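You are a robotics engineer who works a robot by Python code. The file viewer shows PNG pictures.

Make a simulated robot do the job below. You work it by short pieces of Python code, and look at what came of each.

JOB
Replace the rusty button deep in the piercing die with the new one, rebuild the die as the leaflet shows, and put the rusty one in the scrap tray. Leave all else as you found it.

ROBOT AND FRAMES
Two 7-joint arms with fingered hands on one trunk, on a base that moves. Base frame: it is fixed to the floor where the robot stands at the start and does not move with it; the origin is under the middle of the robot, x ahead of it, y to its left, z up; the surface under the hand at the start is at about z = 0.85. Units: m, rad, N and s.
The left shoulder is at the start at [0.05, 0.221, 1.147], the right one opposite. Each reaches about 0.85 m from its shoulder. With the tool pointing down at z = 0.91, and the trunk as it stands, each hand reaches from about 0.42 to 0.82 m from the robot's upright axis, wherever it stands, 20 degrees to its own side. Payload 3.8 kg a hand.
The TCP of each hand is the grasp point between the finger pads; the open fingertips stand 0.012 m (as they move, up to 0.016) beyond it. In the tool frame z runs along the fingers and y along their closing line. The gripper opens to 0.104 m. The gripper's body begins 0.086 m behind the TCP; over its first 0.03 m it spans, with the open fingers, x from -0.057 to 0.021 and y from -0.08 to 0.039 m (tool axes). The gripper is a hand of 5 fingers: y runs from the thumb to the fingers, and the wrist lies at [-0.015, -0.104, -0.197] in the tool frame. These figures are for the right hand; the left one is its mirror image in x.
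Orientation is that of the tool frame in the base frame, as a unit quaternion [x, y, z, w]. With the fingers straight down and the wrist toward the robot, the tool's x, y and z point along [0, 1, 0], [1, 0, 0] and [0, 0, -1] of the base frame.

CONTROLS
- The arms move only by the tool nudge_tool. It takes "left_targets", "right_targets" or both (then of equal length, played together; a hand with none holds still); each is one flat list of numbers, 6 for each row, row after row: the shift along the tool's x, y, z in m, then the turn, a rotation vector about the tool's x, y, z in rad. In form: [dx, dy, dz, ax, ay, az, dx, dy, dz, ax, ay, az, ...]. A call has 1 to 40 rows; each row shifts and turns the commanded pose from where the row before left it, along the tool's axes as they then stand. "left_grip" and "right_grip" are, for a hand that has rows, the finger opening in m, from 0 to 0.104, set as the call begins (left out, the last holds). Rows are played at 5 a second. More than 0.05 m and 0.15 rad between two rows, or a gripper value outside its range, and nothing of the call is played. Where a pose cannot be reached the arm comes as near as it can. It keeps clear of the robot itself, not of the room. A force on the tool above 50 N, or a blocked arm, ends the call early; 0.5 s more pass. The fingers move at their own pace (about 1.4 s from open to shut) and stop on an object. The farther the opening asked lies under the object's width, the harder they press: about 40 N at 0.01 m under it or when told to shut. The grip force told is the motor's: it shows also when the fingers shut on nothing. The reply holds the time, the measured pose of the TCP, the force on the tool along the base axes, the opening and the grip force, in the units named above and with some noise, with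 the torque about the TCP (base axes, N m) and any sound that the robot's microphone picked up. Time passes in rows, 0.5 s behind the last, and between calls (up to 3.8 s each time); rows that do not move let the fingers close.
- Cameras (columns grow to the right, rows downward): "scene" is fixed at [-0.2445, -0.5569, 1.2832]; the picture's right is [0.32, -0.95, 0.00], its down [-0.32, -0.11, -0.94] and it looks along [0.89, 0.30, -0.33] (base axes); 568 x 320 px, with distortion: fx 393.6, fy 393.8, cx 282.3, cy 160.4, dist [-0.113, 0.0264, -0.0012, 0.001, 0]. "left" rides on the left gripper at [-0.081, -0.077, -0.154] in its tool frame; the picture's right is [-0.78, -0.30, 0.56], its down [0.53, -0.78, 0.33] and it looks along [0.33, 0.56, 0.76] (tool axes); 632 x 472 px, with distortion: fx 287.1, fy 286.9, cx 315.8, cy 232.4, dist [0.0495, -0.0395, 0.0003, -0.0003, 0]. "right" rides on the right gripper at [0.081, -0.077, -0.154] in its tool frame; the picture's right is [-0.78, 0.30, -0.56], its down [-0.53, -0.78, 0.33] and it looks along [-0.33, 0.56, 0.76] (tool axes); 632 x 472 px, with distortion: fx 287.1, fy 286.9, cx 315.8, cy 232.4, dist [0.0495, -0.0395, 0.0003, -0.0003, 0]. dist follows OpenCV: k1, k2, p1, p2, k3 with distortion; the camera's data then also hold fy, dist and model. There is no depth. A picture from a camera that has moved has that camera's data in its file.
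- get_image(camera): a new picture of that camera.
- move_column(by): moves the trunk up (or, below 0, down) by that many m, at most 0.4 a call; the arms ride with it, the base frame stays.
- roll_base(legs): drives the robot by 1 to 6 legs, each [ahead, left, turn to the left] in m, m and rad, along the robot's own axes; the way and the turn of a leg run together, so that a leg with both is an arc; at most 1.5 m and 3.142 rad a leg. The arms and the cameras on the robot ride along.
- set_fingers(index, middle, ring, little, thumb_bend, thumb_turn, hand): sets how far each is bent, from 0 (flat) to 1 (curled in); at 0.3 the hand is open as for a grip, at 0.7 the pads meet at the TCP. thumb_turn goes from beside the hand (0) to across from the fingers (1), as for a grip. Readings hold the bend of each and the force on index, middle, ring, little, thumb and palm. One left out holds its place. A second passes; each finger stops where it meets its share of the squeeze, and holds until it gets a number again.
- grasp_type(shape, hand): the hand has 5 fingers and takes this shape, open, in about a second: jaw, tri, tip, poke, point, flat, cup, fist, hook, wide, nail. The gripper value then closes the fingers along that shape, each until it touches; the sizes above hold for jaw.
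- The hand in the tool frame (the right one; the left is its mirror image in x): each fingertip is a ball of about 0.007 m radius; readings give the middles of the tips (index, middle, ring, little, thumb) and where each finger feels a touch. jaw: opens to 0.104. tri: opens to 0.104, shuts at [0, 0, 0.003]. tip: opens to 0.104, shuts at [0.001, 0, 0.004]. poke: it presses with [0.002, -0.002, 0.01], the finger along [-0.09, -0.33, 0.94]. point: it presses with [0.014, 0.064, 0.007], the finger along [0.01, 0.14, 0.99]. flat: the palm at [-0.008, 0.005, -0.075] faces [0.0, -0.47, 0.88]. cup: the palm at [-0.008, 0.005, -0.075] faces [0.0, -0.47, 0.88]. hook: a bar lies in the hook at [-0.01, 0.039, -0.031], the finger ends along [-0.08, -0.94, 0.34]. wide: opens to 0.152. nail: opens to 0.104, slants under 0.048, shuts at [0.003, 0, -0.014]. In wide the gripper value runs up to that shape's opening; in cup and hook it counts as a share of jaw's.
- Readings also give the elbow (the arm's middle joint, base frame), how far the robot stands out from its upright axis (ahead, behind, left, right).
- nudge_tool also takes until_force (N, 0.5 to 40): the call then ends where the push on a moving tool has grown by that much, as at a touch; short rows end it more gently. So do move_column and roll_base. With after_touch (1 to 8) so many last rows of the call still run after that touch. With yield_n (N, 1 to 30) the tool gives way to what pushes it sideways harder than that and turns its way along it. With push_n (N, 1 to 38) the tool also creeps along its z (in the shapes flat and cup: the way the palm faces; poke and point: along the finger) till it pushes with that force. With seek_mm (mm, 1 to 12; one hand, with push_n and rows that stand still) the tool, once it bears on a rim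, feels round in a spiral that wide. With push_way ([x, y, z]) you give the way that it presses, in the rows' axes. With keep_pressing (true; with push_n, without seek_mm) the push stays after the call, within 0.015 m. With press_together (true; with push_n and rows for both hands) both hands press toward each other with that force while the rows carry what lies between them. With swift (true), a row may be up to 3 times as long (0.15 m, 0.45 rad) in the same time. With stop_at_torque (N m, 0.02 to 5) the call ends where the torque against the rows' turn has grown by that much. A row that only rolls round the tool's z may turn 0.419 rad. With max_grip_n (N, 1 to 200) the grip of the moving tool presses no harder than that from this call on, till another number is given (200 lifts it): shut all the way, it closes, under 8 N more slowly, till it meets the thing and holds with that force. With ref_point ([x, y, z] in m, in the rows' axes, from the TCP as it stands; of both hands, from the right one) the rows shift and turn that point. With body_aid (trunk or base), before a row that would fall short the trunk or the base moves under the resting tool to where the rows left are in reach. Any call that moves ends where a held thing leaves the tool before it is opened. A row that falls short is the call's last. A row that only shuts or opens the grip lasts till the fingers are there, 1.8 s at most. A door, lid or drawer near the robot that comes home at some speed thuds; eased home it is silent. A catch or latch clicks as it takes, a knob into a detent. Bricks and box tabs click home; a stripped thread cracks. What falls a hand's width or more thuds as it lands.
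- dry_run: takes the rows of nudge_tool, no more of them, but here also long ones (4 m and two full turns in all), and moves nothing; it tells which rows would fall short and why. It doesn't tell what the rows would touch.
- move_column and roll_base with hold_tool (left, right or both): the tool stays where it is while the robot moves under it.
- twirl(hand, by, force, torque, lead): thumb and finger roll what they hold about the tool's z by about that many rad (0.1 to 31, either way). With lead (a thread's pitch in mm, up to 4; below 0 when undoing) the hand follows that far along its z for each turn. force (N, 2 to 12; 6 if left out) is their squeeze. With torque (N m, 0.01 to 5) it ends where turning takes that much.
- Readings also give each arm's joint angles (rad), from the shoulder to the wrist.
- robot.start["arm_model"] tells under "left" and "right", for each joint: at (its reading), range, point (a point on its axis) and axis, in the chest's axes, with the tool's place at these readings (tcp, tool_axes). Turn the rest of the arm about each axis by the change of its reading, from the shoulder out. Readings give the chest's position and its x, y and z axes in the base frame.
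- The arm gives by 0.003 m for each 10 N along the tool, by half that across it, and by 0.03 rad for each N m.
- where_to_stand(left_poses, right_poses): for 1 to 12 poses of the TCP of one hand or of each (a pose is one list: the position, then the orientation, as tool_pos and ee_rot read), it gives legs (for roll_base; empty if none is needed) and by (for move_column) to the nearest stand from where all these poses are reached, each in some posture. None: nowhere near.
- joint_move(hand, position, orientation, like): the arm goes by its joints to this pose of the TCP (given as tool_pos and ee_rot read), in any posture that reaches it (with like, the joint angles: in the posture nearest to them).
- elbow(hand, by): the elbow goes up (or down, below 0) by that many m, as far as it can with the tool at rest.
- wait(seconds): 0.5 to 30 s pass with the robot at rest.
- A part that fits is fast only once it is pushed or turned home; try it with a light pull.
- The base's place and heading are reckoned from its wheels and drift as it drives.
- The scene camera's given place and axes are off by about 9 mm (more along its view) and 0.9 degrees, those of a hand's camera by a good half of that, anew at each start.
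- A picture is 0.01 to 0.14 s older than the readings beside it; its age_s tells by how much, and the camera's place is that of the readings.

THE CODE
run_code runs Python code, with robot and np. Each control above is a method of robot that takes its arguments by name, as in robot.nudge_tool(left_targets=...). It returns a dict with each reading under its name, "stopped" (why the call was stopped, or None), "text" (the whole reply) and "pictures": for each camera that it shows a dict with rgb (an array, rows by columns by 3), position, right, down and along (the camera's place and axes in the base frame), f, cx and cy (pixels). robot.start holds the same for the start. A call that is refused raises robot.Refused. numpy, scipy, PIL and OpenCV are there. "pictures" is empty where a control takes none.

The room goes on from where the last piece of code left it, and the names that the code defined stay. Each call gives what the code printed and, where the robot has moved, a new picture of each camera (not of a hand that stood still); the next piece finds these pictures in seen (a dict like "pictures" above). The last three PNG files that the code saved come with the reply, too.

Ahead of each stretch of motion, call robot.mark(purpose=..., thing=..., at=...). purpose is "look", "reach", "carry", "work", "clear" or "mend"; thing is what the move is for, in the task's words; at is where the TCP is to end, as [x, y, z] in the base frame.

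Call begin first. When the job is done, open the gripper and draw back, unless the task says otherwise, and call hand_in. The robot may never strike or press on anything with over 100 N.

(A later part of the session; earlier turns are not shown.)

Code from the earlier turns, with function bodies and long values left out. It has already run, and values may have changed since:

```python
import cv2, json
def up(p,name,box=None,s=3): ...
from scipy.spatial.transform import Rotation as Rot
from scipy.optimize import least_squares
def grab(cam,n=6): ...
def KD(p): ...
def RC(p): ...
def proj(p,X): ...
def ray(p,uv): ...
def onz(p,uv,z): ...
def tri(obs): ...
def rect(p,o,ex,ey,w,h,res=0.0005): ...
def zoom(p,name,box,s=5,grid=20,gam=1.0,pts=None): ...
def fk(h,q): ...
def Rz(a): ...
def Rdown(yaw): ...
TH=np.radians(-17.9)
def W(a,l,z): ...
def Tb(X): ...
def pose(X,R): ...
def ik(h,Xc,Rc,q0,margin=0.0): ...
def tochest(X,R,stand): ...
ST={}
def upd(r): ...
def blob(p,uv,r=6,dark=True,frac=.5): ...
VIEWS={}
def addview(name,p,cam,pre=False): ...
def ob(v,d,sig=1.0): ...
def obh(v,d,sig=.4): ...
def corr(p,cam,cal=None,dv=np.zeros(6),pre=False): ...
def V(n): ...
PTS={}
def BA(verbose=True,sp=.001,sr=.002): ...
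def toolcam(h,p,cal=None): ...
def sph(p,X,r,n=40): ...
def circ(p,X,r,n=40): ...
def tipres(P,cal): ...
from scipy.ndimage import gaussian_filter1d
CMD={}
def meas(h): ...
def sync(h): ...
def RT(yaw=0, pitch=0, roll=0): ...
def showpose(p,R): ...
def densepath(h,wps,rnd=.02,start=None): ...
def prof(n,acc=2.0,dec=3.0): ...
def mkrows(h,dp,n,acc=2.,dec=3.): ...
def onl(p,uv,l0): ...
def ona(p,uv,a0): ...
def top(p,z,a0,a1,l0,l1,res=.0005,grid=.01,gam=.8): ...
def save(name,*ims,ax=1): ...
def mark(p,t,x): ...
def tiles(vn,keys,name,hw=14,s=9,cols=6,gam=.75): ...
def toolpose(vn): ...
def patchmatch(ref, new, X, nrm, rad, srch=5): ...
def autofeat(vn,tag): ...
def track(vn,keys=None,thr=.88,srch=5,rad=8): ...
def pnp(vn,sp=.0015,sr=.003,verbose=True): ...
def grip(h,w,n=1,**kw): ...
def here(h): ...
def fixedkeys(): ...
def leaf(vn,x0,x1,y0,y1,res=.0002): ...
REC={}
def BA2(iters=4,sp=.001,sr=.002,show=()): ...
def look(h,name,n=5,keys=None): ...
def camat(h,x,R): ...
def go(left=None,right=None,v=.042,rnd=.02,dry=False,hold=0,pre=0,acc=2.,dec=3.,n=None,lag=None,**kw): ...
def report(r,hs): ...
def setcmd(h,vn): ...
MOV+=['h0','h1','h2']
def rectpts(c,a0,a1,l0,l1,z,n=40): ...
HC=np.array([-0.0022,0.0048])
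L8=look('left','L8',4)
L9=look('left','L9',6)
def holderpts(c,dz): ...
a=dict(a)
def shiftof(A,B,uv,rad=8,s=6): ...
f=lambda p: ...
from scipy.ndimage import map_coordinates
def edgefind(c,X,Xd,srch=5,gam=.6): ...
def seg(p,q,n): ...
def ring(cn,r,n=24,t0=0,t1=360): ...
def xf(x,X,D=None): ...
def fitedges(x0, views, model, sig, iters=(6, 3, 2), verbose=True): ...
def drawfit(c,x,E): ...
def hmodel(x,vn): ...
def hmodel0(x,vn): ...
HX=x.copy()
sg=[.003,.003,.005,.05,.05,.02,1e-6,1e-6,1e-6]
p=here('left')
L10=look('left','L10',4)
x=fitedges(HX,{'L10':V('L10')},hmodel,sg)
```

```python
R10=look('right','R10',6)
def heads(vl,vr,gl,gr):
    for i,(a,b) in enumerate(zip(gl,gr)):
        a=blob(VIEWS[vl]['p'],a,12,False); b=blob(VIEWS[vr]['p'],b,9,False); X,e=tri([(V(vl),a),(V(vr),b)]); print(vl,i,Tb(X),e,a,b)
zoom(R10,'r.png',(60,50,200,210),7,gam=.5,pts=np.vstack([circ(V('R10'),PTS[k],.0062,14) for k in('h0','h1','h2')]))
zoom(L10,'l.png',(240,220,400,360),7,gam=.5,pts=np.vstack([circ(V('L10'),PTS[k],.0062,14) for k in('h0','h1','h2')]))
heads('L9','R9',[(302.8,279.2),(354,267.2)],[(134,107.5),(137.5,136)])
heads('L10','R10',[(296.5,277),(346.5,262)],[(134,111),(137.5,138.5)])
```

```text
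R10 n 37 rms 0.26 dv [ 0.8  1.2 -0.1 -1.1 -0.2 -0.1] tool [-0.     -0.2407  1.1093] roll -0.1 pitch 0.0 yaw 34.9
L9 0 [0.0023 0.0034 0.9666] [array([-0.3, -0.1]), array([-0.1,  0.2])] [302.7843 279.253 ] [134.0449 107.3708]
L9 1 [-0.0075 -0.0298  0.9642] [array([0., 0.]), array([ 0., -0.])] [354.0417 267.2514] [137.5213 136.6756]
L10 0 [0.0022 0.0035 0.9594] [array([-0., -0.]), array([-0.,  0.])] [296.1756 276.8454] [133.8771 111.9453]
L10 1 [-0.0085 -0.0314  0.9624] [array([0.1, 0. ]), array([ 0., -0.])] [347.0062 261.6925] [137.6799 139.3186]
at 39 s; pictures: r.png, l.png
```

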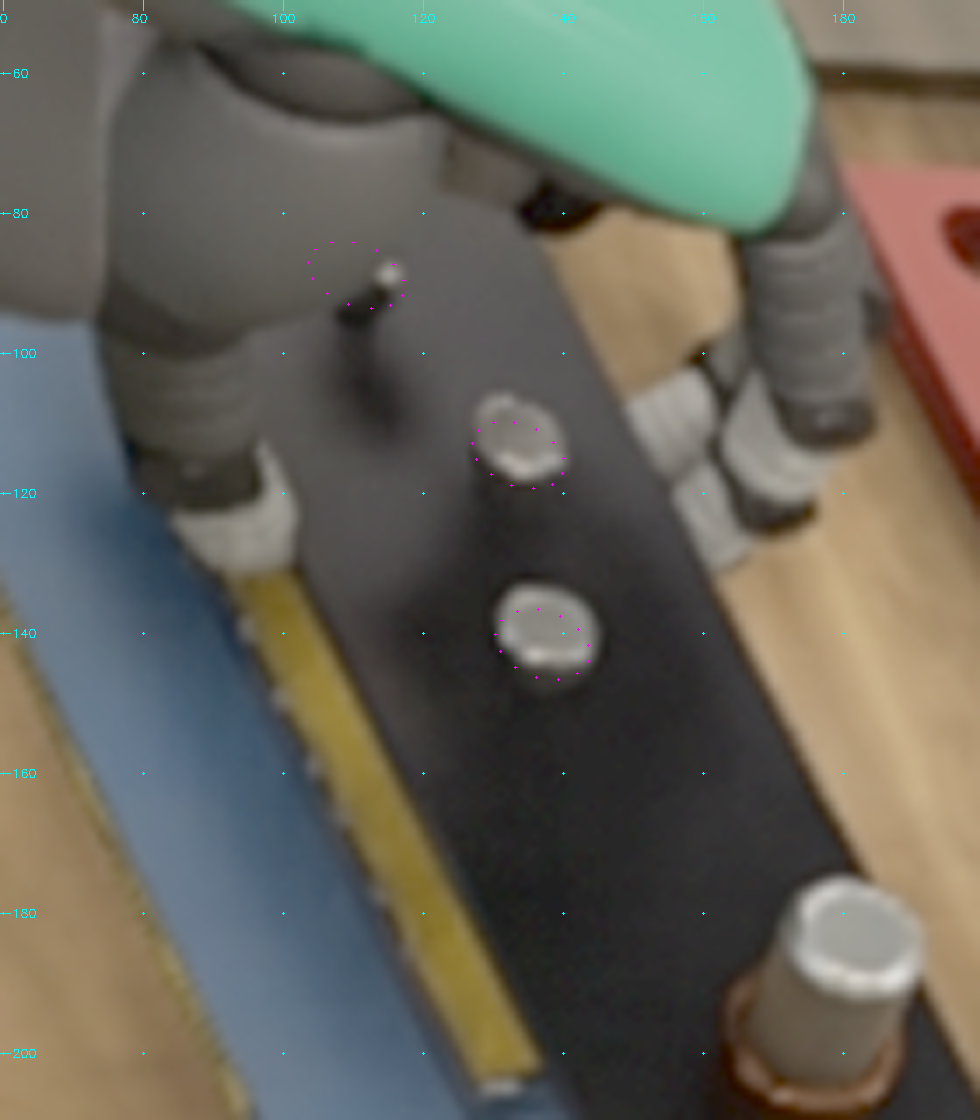

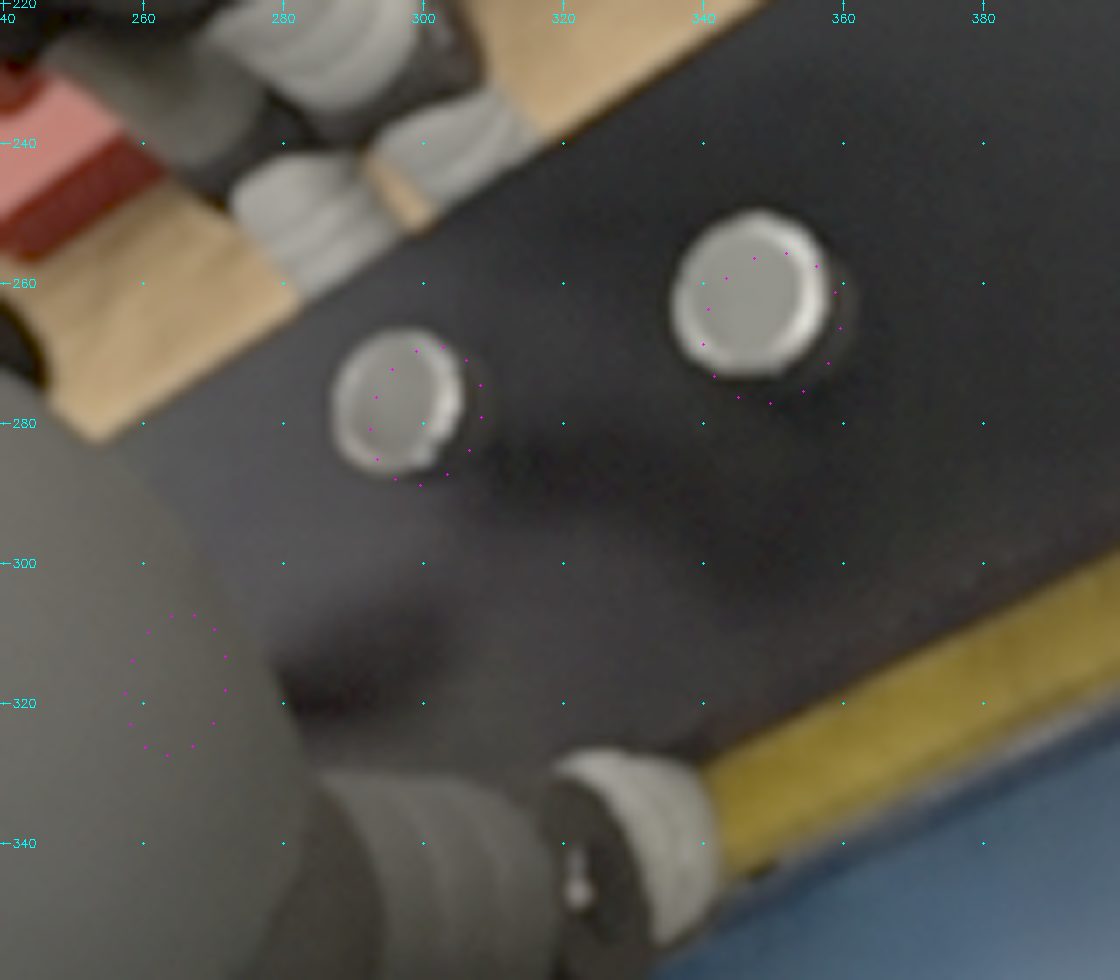

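```python
setcmd('left','L10'); CMD['left']=(CMD['left'][0]+[0,0,-.001],CMD['left'][1])
r=go(left=[((-0.0020,0.0044,.942),RT(0))],v=.004,pre=2,hold=1,left_grip=0.064)
L11=look('left','L11',4)
```

```text
t 42.8 stopped: None
  left [-0.0032  0.0057  0.9375] roll -0.4 pitch 0.1 yaw 0.1 | meas-cmd mm [-1.2  1.3 -4.5] elbow [-0.25  0.32  1.09]
     F [ 0.3  0.2 -0.4] T [0.03 0.02 0.  ] w 0.0669 g 0.1 ff [0.0, 0.0, 0.0, 0.0, 0.1, 0.0]
L11 n 17 rms 0.19 dv [ 0.1 -1.4 -0.5 -1.6 -0.1  0.4] tool [-0.0028  0.0047  0.9395] roll -0.3 pitch 0.1 yaw 0.2
at 43 s; pictures: scene, left
```

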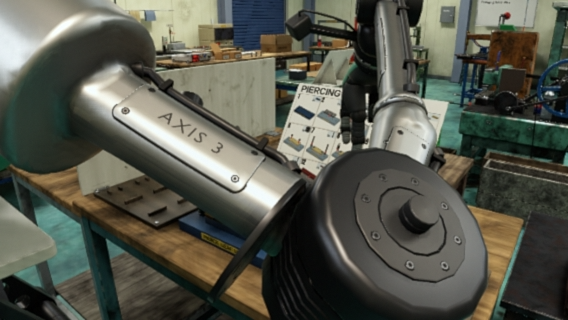

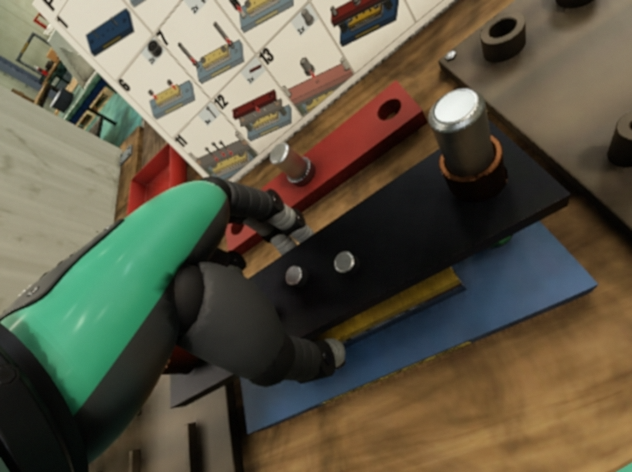

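```python
setcmd('left','L11')
r=go(left=[((-0.0022,0.0046,.9416),RT(0))],n=1,hold=5,left_grip=0.0,max_grip_n=36)
L12=look('left','L12',4); x=fitedges(HX,{'L12':V('L12')},hmodel,sg)
mark('work','punch holder',(HC[0],HC[1],.96))
p=here('left')
r=go(left=[((p[0],p[1],p[2]+.017),None)],v=.004,until_force=22,hold=2)
L13=look('left','L13',6); R11=look('right','R11',6)
x13=fitedges(HX+np.r_[0,0,.014,np.zeros(6)],{n:V(n) for n in('L13','R11')},hmodel,sg)
```

```text
t 44.5 stopped: None
   left_mean force : [ 0.47 -0.05  0.08]
   left_touch : [[-0.0094, 0.027, 0.0035], [0.0075, 0.0274, 0.0043], None, None, [0.0003, -0.029, 0.0032]]
  left [-0.0021  0.0051  0.9401] roll 0.1 pitch -0.3 yaw 0.1 | meas-cmd mm [ 0.1  0.5 -1.5] elbow [-0.25  0.31  1.09]
     F [ 0.6  0.9 -0.1] T [ 0.02  0.03 -0.01] w 0.041 g 35.5 ff [16.6, 17.8, 0.0, 0.0, 34.1, 0.1]
L12 n 17 rms 0.18 dv [ 0.1 -1.9  0.6 -0.2  1.2  0.4] tool [-0.0019  0.0042  0.9408] roll 0.2 pitch -0.3 yaw 0.2
fit pos [-0.0031  0.0039  0.9469] rot deg [-0.41  0.94 -0.12] extra [0.0276 0.1312 0.0124] | n 52 med 0.1 out 0 sd [ 0.1  0.4  0.3  6.4 15.8  2.2  0.   0.   0. ]
t 47.0 stopped: None
   left_mean force : [  0.07   1.02 -12.96]
   left_touch : [[-0.0086, 0.0272, 0.0036], [0.008, 0.0275, 0.0041], None, None, [-0.0003, -0.029, 0.003]]
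  left [-0.0029  0.0041  0.9573] roll 0.2 pitch -0.3 yaw 0.1 | meas-cmd mm [-0.7 -0.5 -1.3] elbow [-0.25  0.31  1.1 ]
     F [  0.    0.9 -12.8] T [ 0.03 -0.02  0.  ] w 0.04 g 36.3 ff [16.6, 17.3, 0.0, 0.1, 34.1, 0.0]
L13 n 17 rms 0.16 dv [-0.2 -1.8  0.1  0.8 -0.9  0.9] tool [-0.0014  0.0044  0.958 ] roll 0.1 pitch -0.3 yaw 0.2
R11 n 37 rms 0.28 dv [ 0.3  0.1 -0.4 -1.5  0.6 -0.8] tool [ 0.0006 -0.2407  1.109 ] roll -0.1 pitch 0.0 yaw 34.9
fit pos [-0.0027  0.0037  0.9628] rot deg [ 0.45 -0.49 -0.12] extra [0.0276 0.1312 0.0124] | n 86 med 0.1 out 0 sd [0.1 0.2 0.1 2.5 8.2 1.  0.  0.  0. ]
at 47 s; pictures: scene, left
```

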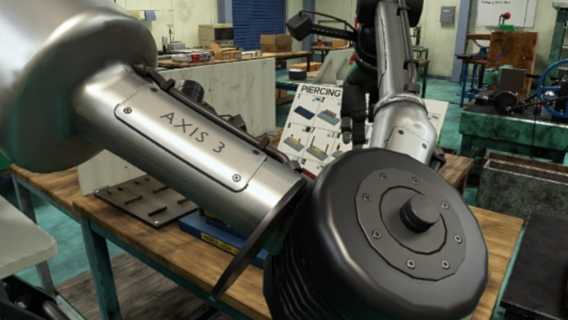

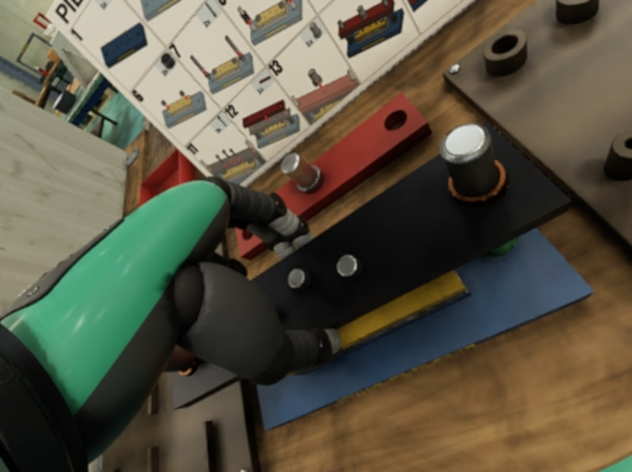

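```python
REC['holder_up']=dict(vis=toolpose('L13'),x=x13,meas=meas('left'))
save('a.png',top(V('L2'),.872,-.1,.26,.16,.46,.0005,.02,.55),top(V('L0'),.872,-.1,.26,.16,.46,.0005,.02,.55),top(V('R2'),.872,-.1,.26,.16,.46,.0005,.02,.55))
print('board',[Tb(PTS[k]) for k in('lbN','lbF')])
```

```text
board [array([-0.0833,  0.1831,  0.8637]), array([0.2477, 0.1827, 0.8639])]
at 47 s; pictures: a.png
```

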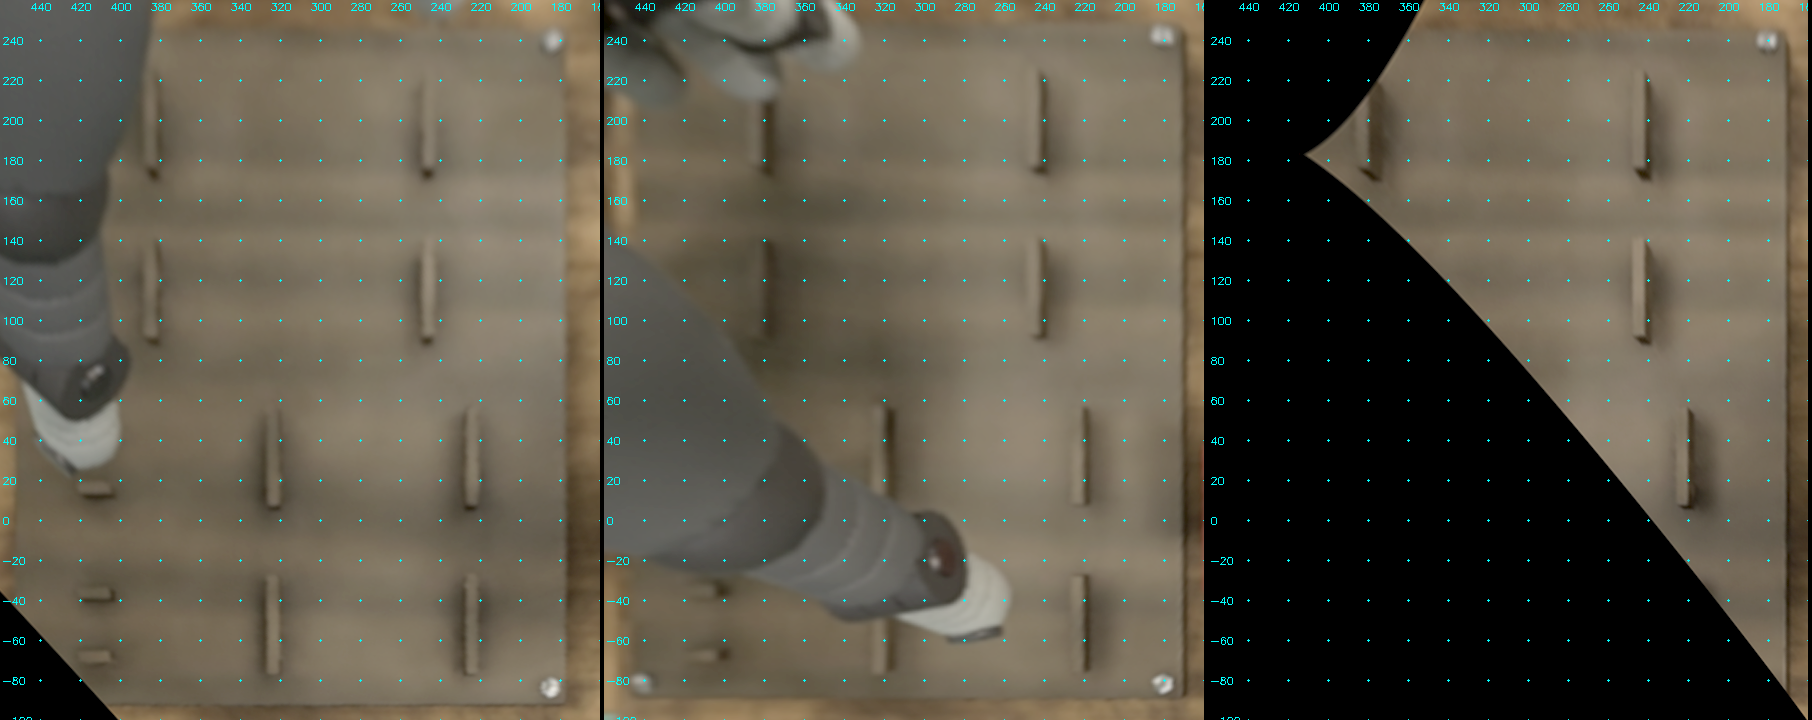

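```python
p=here('left')
mark('carry','punch holder with punches',(0.1178,0.3152,.878))
r=go(left=[((p[0],p[1],1.016),None)],v=.005,until_force=8,acc=1,dec=1)
```

```text
t 50.1 stopped: None
   left_touch : [[-0.0088, 0.0262, 0.0045], [0.0081, 0.0263, 0.0044], None, None, [-0.0003, -0.03, 0.0034]]
  left [-0.0023  0.005   1.014 ] roll 0.2 pitch -0.3 yaw 0.1 | meas-cmd mm [-0.1  0.4 -2. ] elbow [-0.23  0.31  1.11]
     F [ -0.1   0.3 -13. ] T [ 0.01 -0.03 -0.01] w 0.04 g 36.4 ff [16.5, 17.4, 0.0, 0.0, 34.1, 0.0]
at 50 s; pictures: scene, left
```

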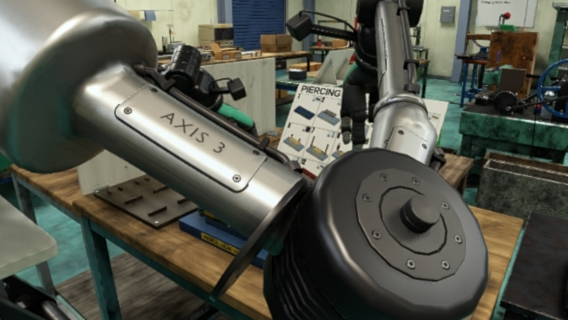

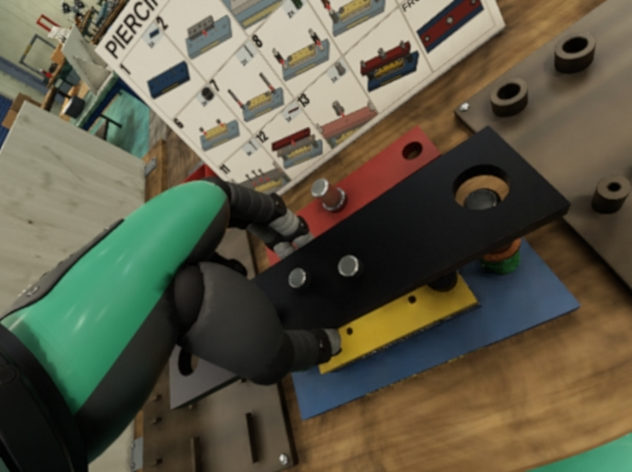

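```python
L14=look('left','L14',6); R12=look('right','R12',6)
x14=fitedges(x13+np.r_[0,0,.057,np.zeros(6)],{n:V(n) for n in('L14','R12')},hmodel,sg)
REC['holder_top']=dict(vis=toolpose('L14'),x=x14,meas=meas('left'))
p=here('left')
r=go(left=[((p[0],p[1],1.068),None),((0.06,0.13,1.066),None),((0.1178,0.3152,1.0),RT(0)),((0.1178,0.3152,.925),None)],v=.03,rnd=.03,acc=3,dec=3)
L15=look('left','L15',6); R13=look('right','R13',8)
zoom(R13,'r.png',(30,40,230,270),6,gam=.6)
```

```text
L14 n 26 rms 0.33 dv [ 0.3 -0.2  0.7  0.4 -0.8  0.5] tool [-0.0015  0.0041  1.0154] roll 0.2 pitch -0.2 yaw 0.2
R12 n 37 rms 0.27 dv [ 0.3 -0.2 -0.4 -2.   0.9 -0.9] tool [ 0.0006 -0.2407  1.109 ] roll -0.1 pitch -0.0 yaw 34.9
fit pos [-0.0028  0.0034  1.0201] rot deg [ 1.12 -0.34 -0.13] extra [0.0276 0.1312 0.0124] | n 83 med 0.12 out 0 sd [0.1 0.1 0.1 2.3 7.8 1.  0.  0.  0. ]
t 55.0 stopped: None
   left_touch : [[-0.0081, 0.0264, 0.004], [0.0079, 0.0272, 0.0039], None, None, [-0.0003, -0.0301, 0.0033]]
  left [0.1182 0.3159 0.9247] roll 0.1 pitch -0.3 yaw 0.1 | meas-cmd mm [ 0.4  0.7 -0.3] elbow [-0.3   0.44  1.13]
     F [  0.2  -0.3 -13.1] T [ 0.03 -0.    0.03] w 0.0399 g 36.3 ff [16.4, 17.3, 0.0, 0.1, 34.1, 0.0]
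L15 n 2 rms 0.20 dv [-0.3  0.  -0.2  0.2  0.  -0.1] tool [0.1178 0.3155 0.9253] roll 0.1 pitch -0.3 yaw 0.1
R13 n 38 rms 0.29 dv [ 0.1  0.1 -0.8 -1.7  0.1  0. ] tool [ 0.0008 -0.2399  1.109 ] roll -0.1 pitch -0.0 yaw 34.9
at 55 s; pictures: scene, left, r.png
```

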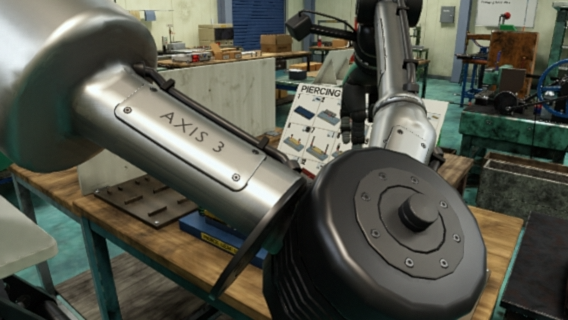

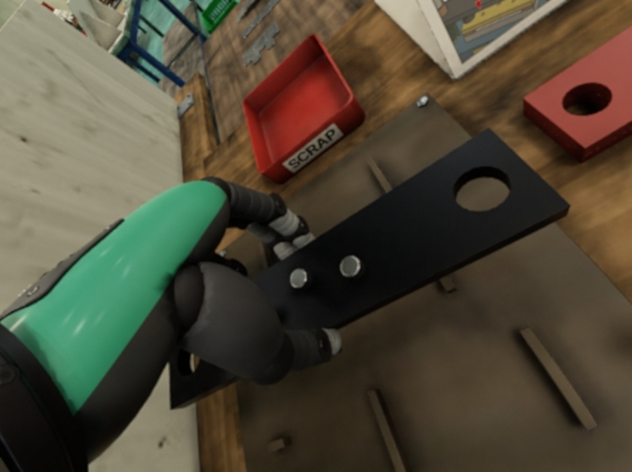

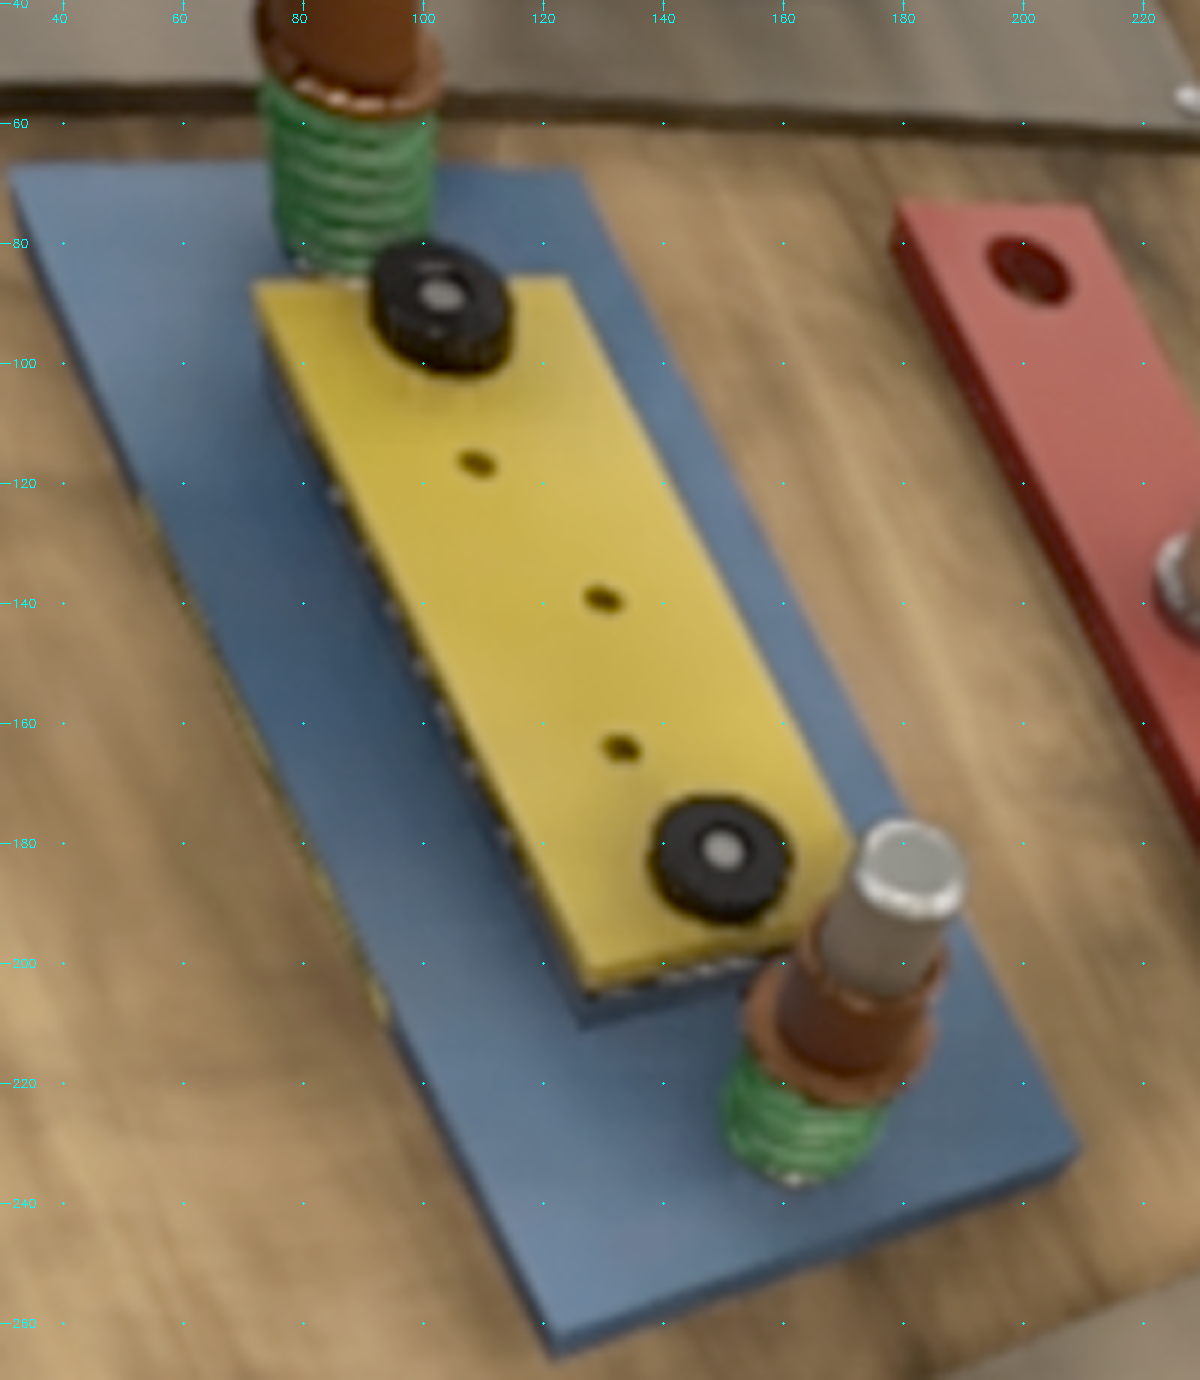

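```python
p=here('left')
r=go(left=[((p[0],p[1],.872),None)],v=.004,until_force=10,acc=1,dec=1)
L16=look('left','L16',6)
```

```text
t 58.6 stopped: stopped in row 15 (left hand): the force on the tool changed by as much as was asked; the commanded pose now lies on the row's line, as far along as the tool got
   left_touch : [[-0.008, 0.0261, 0.0041], [0.0081, 0.026, 0.0038], None, None, [0.0, -0.0303, 0.0021]]
  left [0.1157 0.3154 0.8791] roll 0.1 pitch -0.5 yaw 0.1 | meas-cmd mm [-2.1  0.2  7.1] elbow [-0.3   0.43  1.12]
     F [-0.6 -0.5 -8.3] T [-0.    0.1  -0.03] w 0.0393 g 35.3 ff [17.5, 17.4, 0.0, 0.1, 34.9, 0.0]
L16 n 1 rms 0.04 dv [ 0.2 -0.6 -0.4  0.8  0.2 -0.1] tool [0.1166 0.3145 0.879 ] roll 0.1 pitch -0.6 yaw 0.2
at 59 s; pictures: scene, left
```

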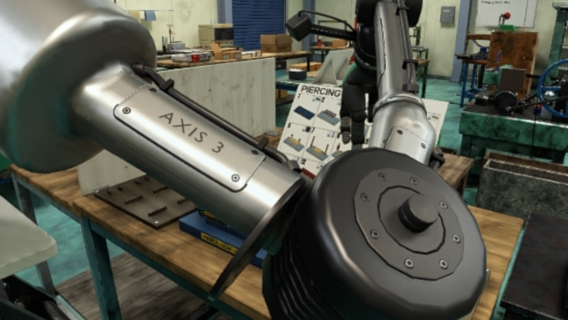

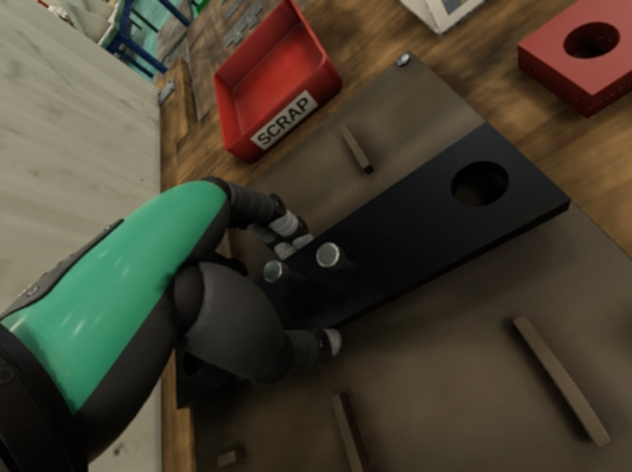

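```python
REC['holder_drop']=dict(vis=toolpose('L16'),meas=meas('left'))
zoom(L14,'l.png',(300,230,540,390),6,gam=.6,grid=10)
c=V('R13')
SH=[blob(R13,u,6) for u in((109,116.7),(130,139.2),(133,164))]; print(SH)
for z in(.898,.902,.906): print(z,[Tb(x) for x in onz(c,SH+[(71.5,86.7),(124,85.5),(127.3,201.5)],z)])
st=[blob(R13,u,7,False) for u in((103,88.5),(150,181))]; print(st)
for z in(.912,.916,.92): print(z,[Tb(x) for x in onz(c,st,z)])
print(blob(L14,(349.5,331),6),blob(L14,(412,299.5),7))
```

```text
[array([109.0995, 116.8434]), array([130.0523, 139.5294]), array([133.193 , 164.3728])]
0.898 [array([-0.0049,  0.0433,  0.898 ]), array([0.0052, 0.0094, 0.898 ]), array([-0.0049, -0.0245,  0.898 ]), array([-0.0284,  0.088 ,  0.898 ]), array([0.0296, 0.0887, 0.898 ]), array([-0.0293, -0.0695,  0.898 ])]
0.902 [array([-0.006 ,  0.0405,  0.902 ]), array([0.004 , 0.0069, 0.902 ]), array([-0.006 , -0.0266,  0.902 ]), array([-0.0292,  0.0847,  0.902 ]), array([0.028 , 0.0853, 0.902 ]), array([-0.0302, -0.0711,  0.902 ])]
0.906 [array([-0.0072,  0.0376,  0.906 ]), array([0.0027, 0.0044, 0.906 ]), array([-0.0072, -0.0287,  0.906 ]), array([-0.0301,  0.0813,  0.906 ]), array([0.0265, 0.082 , 0.906 ]), array([-0.0311, -0.0728,  0.906 ])]
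[array([103.1393,  88.786 ]), array([150.0754, 181.2915])]
0.912 [array([-0.0006,  0.0725,  0.912 ]), array([-0.0006, -0.0568,  0.912 ])]
0.916 [array([-0.0018,  0.0692,  0.916 ]), array([-0.0018, -0.0586,  0.916 ])]
0.92 [array([-0.003,  0.066,  0.92 ]), array([-0.0031, -0.0605,  0.92  ])]
[349.1037 330.6468] [411.6296 298.6443]
at 59 s; pictures: l.png
```

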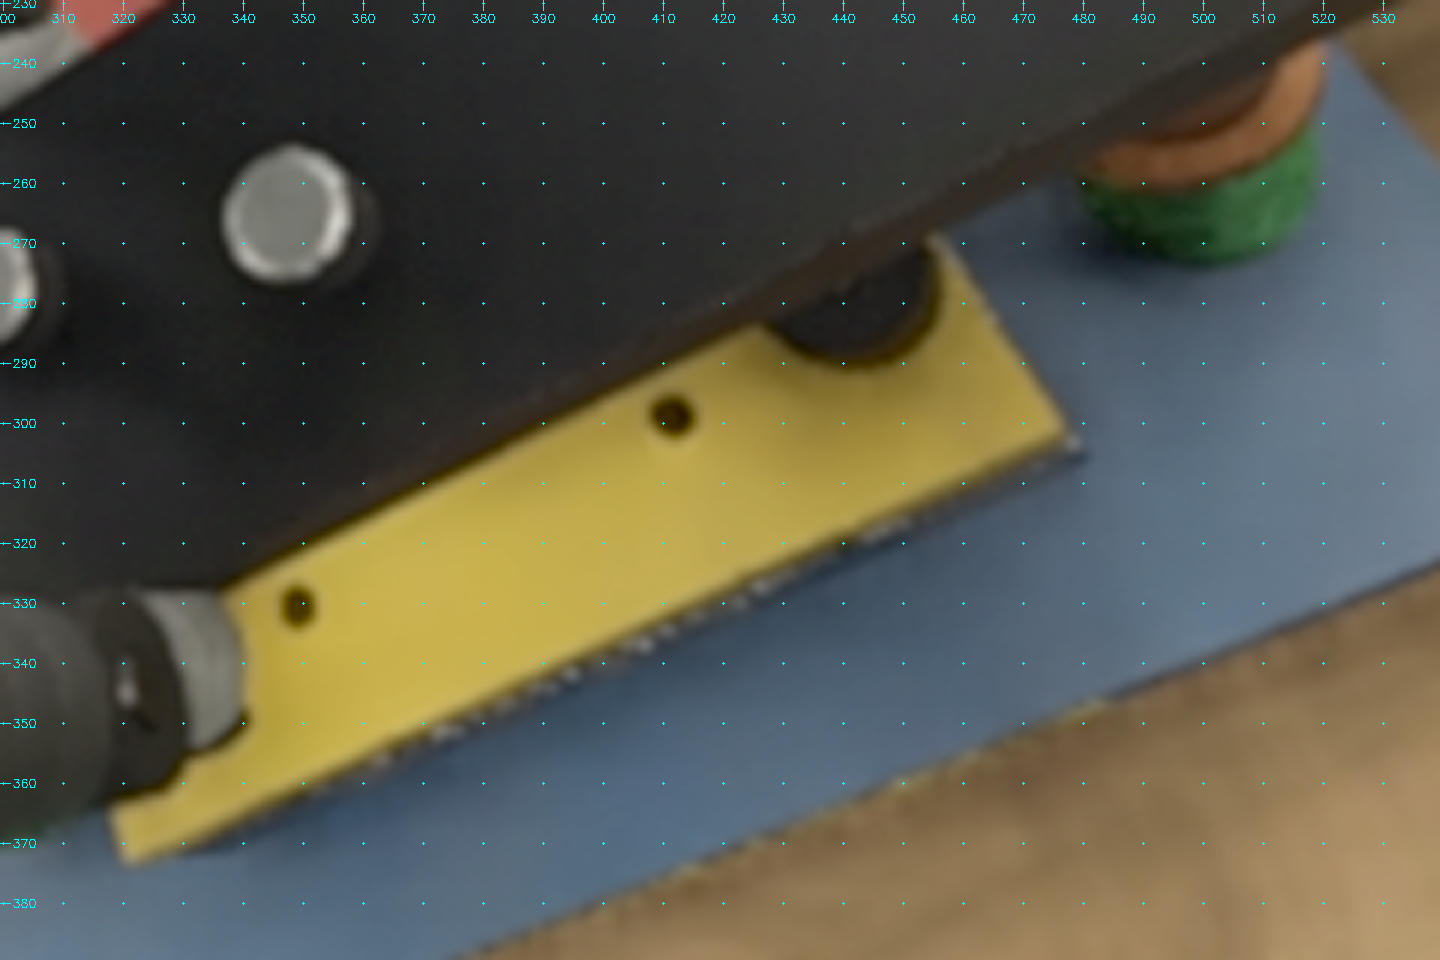

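```python
NUT={'L':np.array([-0.002,0.0685]),'R':np.array([-0.002,-0.059])}
mark('clear','punch holder',(0.117,0.315,.95))
r=upd(robot.nudge_tool(left_targets=[0,0,0.0007,0,0,0]+[0]*6,left_grip=0.07)); report(r,['left']); sync('left')
r=upd(robot.grasp_type(shape='tip',hand='right')); print(ST['right_fingertips'],ST['right_width'])
setcmd('right','R13')
p=here('left')
mark('reach','left knurled nut',(NUT['L'][0],NUT['L'][1],.95))
r=go(left=[((p[0],p[1],.97),None),((0.0,0.30,1.09),RT(-35))],right=[((-0.002,0.0,1.07),RT(5)),((NUT['L'][0],NUT['L'][1]-.001,1.035),RT(0)),((NUT['L'][0],NUT['L'][1]-.001,.95),RT(0))],rnd=.03,right_grip=0.042,v=.04)
print(ST['right_fingertips'])
```

```text
t 61.3 stopped: None
   left_touch : [None, None, [0.0317, -0.006, -0.0409], None, None]
  left [0.1159 0.3151 0.8791] roll 0.1 pitch -0.3 yaw 0.2 | meas-cmd mm [ 0.1 -0.4  0. ] elbow [-0.3   0.43  1.12]
     F [ 1.1 -0.9  0.7] T [ 0.12  0.06 -0.02] w 0.0706 g 0.0 ff [0.0, 0.1, 2.5, 0.0, 0.0, 0.1]
[[-0.0003, 0.0591, 0.0032], [-0.0089, -0.0052, -0.0444], [-0.0244, -0.0069, -0.056], [-0.0362, -0.0078, -0.0621], [0.0002, -0.0591, 0.0021]] 0.0918
t 65.9 stopped: None
  left [-0.0013  0.3013  1.0875] roll 0.2 pitch 0.1 yaw -34.9 | meas-cmd mm [-1.3  1.3 -2.5] elbow [-0.37  0.52  1.22]
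     F [ 0.3 -0.3  0.2] T [ 0.   -0.04 -0.01] w 0.0709 g 0.1 ff [0.0, 0.0, 0.0, 0.1, 0.1, 0.0]
  right [-0.0044  0.0659  0.951 ] roll 0.2 pitch -0.0 yaw 0.1 | meas-cmd mm [-2.4 -1.6  1. ] elbow [-0.26 -0.23  1.08]
     F [ 1.4  0.7 -0.1] T [ 0.   -0.01 -0.01] w 0.0412 g 0.1 ff [0.0, 0.1, 0.0, 0.1, 0.1, 0.1]
[[-0.0001, 0.0283, 0.0042], [-0.0093, -0.0038, -0.0468], [-0.0247, -0.0074, -0.0552], [-0.0362, -0.0078, -0.0621], [-0.0004, -0.0289, 0.0027]]
at 66 s; pictures: scene, right, left
```

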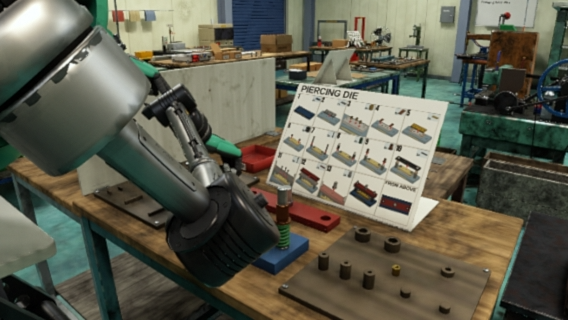

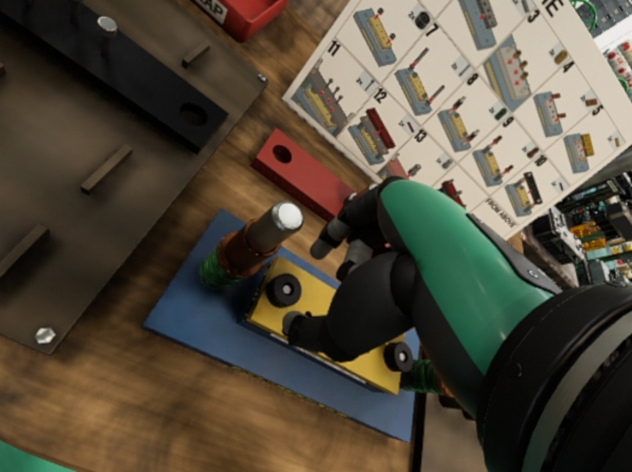

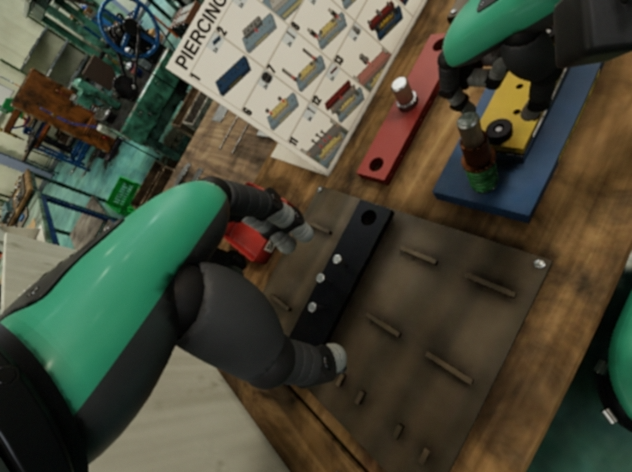

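```python
R14=look('right','R14',8); L17=look('left','L17',8)
c=V('R14'); print(blob(R14,(286.5,289.5),7,False),blob(R14,(402,357),6,False),blob(L17,(499.5,129),5,False))
ob('R14',dict(stL=blob(R14,(286.5,289.5),7,False),stR=blob(R14,(402,357),6,False)),.4)
ob('R13',dict(stL=st[0],stR=st[1],s0=SH[0],s1=SH[1],s2=SH[2]),.4); ob('L17',dict(stL=blob(L17,(499.5,129),5,False)),.4)
ob('L14',dict(s0=(349.1,330.6),s2=(411.6,298.6)),.4)
MOV+=['s0','s1','s2','stL','stR']
BA2(show=['stL','stR','s0','s2','pilL'])
print(showpose(*toolpose('R14')))
sL=Tb(PTS['stL'])
zoom(R14,'r.png',(235,195,345,345),8,gam=.5,grid=10,pts=np.vstack([circ(V('R14'),W(sL[0],sL[1],z),.012,30) for z in(.9055,.919)]))
zoom(L17,'l.png',(440,70,550,200),8,gam=.5,grid=10,pts=np.vstack([circ(V('L17'),W(sL[0],sL[1],z),.012,30) for z in(.9055,.919)]))
```

```text
R14 n 27 rms 0.22 dv [-0.1  0.8 -0.3 -0.4 -0.   0.9] tool [-0.0032  0.0674  0.9503] roll 0.1 pitch -0.0 yaw -0.1
L17 n 19 rms 0.30 dv [-1.7 -0.3  0.7 -0.3  0.1  0.3] tool [-0.0003  0.3009  1.0869] roll 0.3 pitch 0.1 yaw -34.9
[286.1705 289.1127] [401.4866 356.3442] [498.2759 128.7485]
left [ 5.  -0.9  4.7 -3.2 -0.6 -2.4] [0.4 0.4 0.6 1.2 1.1 1.2]
right [ 3.5  1.7 -6.7  1.9 -1.2  1.5] [0.4 0.4 0.6 1.2 1.1 1.2]
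R11 37 rms 0.16 [ 0.1 -0.  -0.2 -0.7  0.5 -0.6]
L14 28 rms 0.24 [ 0.3  0.3  0.8  0.  -0.5  0.5]
R12 37 rms 0.18 [ 0.1 -0.1 -0.1 -0.9  0.5 -0.7]
L15 2 rms 0.40 [ 0.1  0.2 -0.2 -0.   0.3  0.1]
R13 42 rms 0.19 [ 0.   0.  -0.6 -0.7 -0.4  0.2]
L16 1 rms 0.06 [ 0.3 -0.3 -0.3  0.4  0.4  0.1]
R14 29 rms 0.23 [-0.2  0.9 -0.3  0.2 -0.1  0.6]
L17 20 rms 0.28 [-0.8  0.3  0.6  0.1 -0.7 -0.2]
stL [-0.0024  0.0689  0.917 ] [0.5 0.5 0.7]
stR [-0.0026 -0.0589  0.9172] [0.5 0.5 0.8]
s0 [-0.0075  0.0384  0.9052] [1.3 1.3 2.8]
s2 [-0.0078 -0.0288  0.9067] [0.8 0.6 2.1]
pilL [-0.0025  0.1148  0.9984] [0.5 0.4 0.7]
[-0.0032  0.0675  0.9501] roll 0.1 pitch 0.0 yaw -0.0
at 66 s; pictures: r.png, l.png
```

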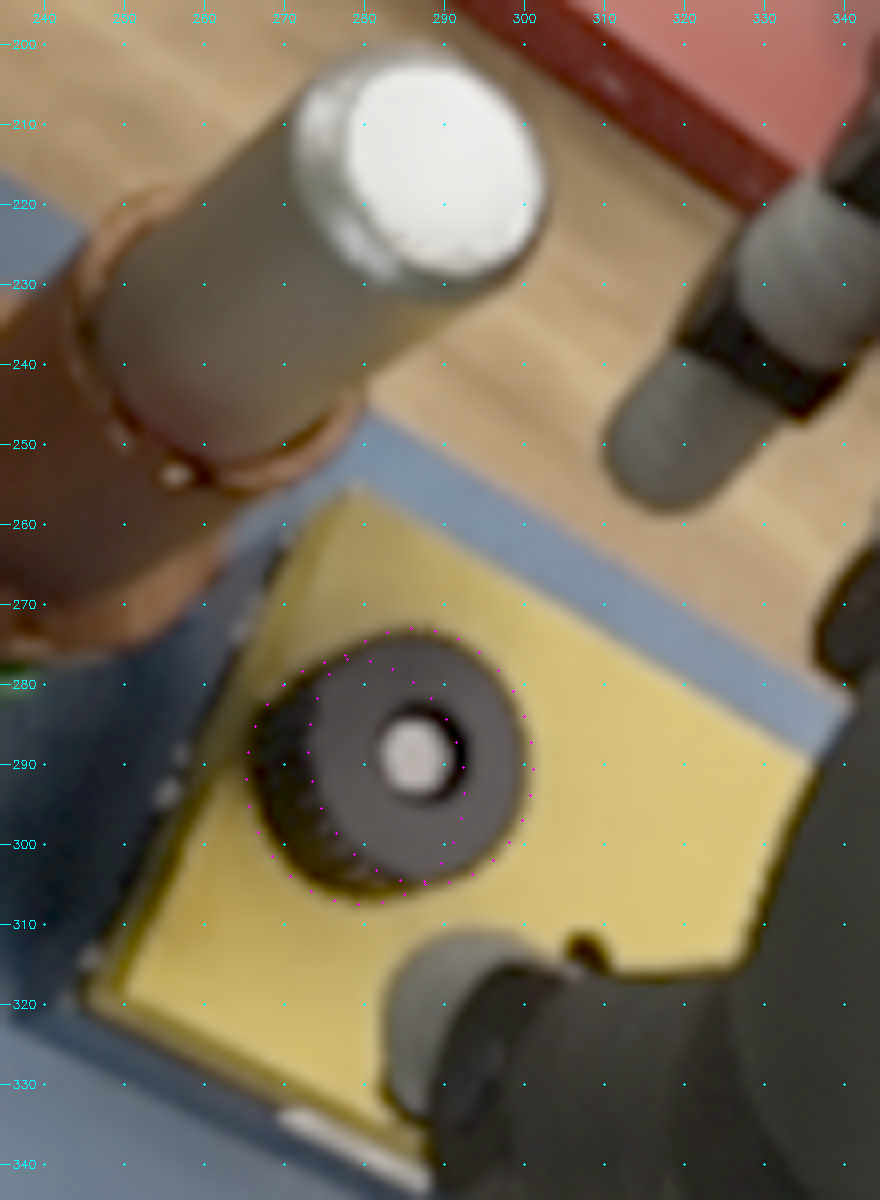

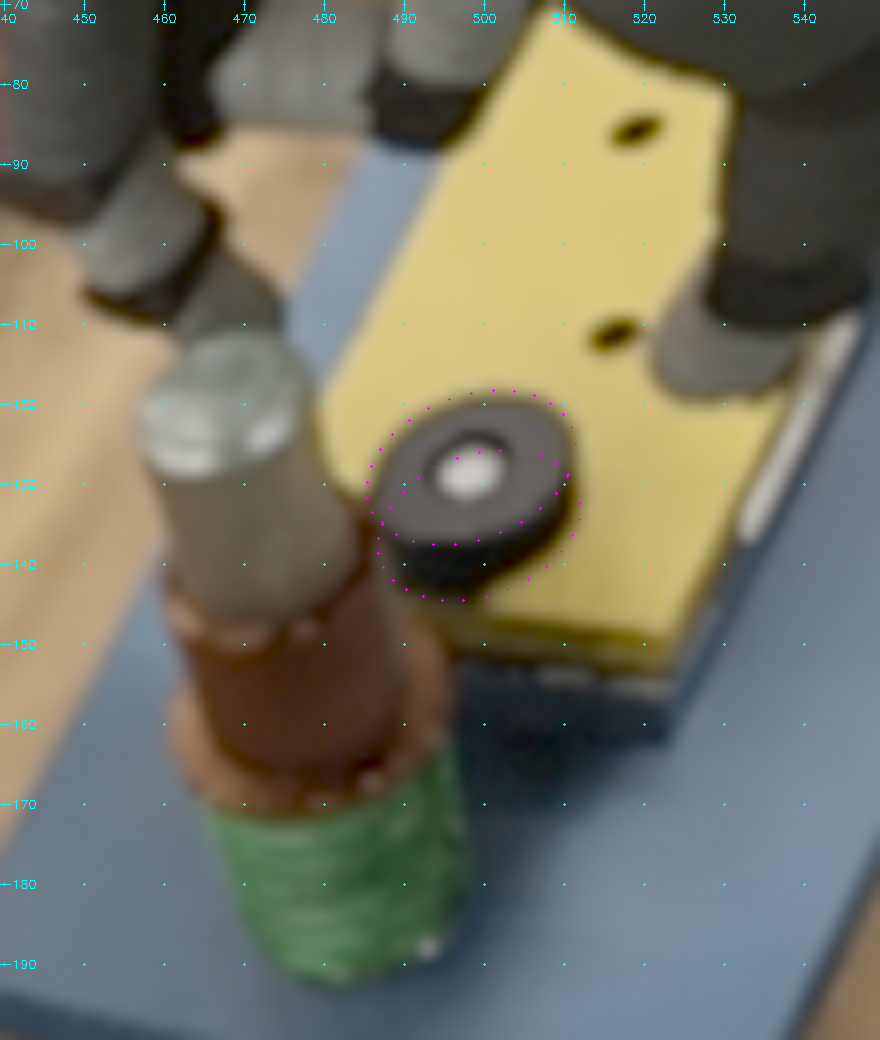

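```python
NUT={'L':np.array([-0.0024,0.0689]),'R':np.array([-0.0026,-0.0589])}
setcmd('right','R14')
mark('reach','left knurled nut',(*NUT['L'],.918))
r=go(right=[((NUT['L'][0]+.0002,NUT['L'][1]-.0003,.918),RT(0))],v=.014,right_grip=0.032,hold=1)
R15=look('right','R15',4); print(ST['right_fingertips'])
```

```text
t 67.4 stopped: None
   right_touch : [[0.0031, 0.0236, 0.0119], None, None, None, None]
  right [-0.0035  0.0681  0.9194] roll 0.3 pitch 0.0 yaw 0.1 | meas-cmd mm [-1.3 -0.5  1.4] elbow [-0.27 -0.23  1.07]
     F [0.3 0.6 2. ] T [ 0.01 -0.04  0.01] w 0.0312 g 0.1 ff [2.2, 0.1, 0.0, 0.0, 0.1, 0.0]
R15 n 25 rms 0.39 dv [ 0.4  0.2  0.6 -1.   0.7 -0.3] tool [-0.0018  0.0681  0.9192] roll 0.2 pitch 0.1 yaw 0.0
[[-0.0004, 0.0208, 0.0035], [-0.0093, -0.0038, -0.0468], [-0.0247, -0.0074, -0.0552], [-0.0362, -0.0078, -0.0621], [0.0004, -0.025, 0.0028]]
at 67 s; pictures: scene, right
```

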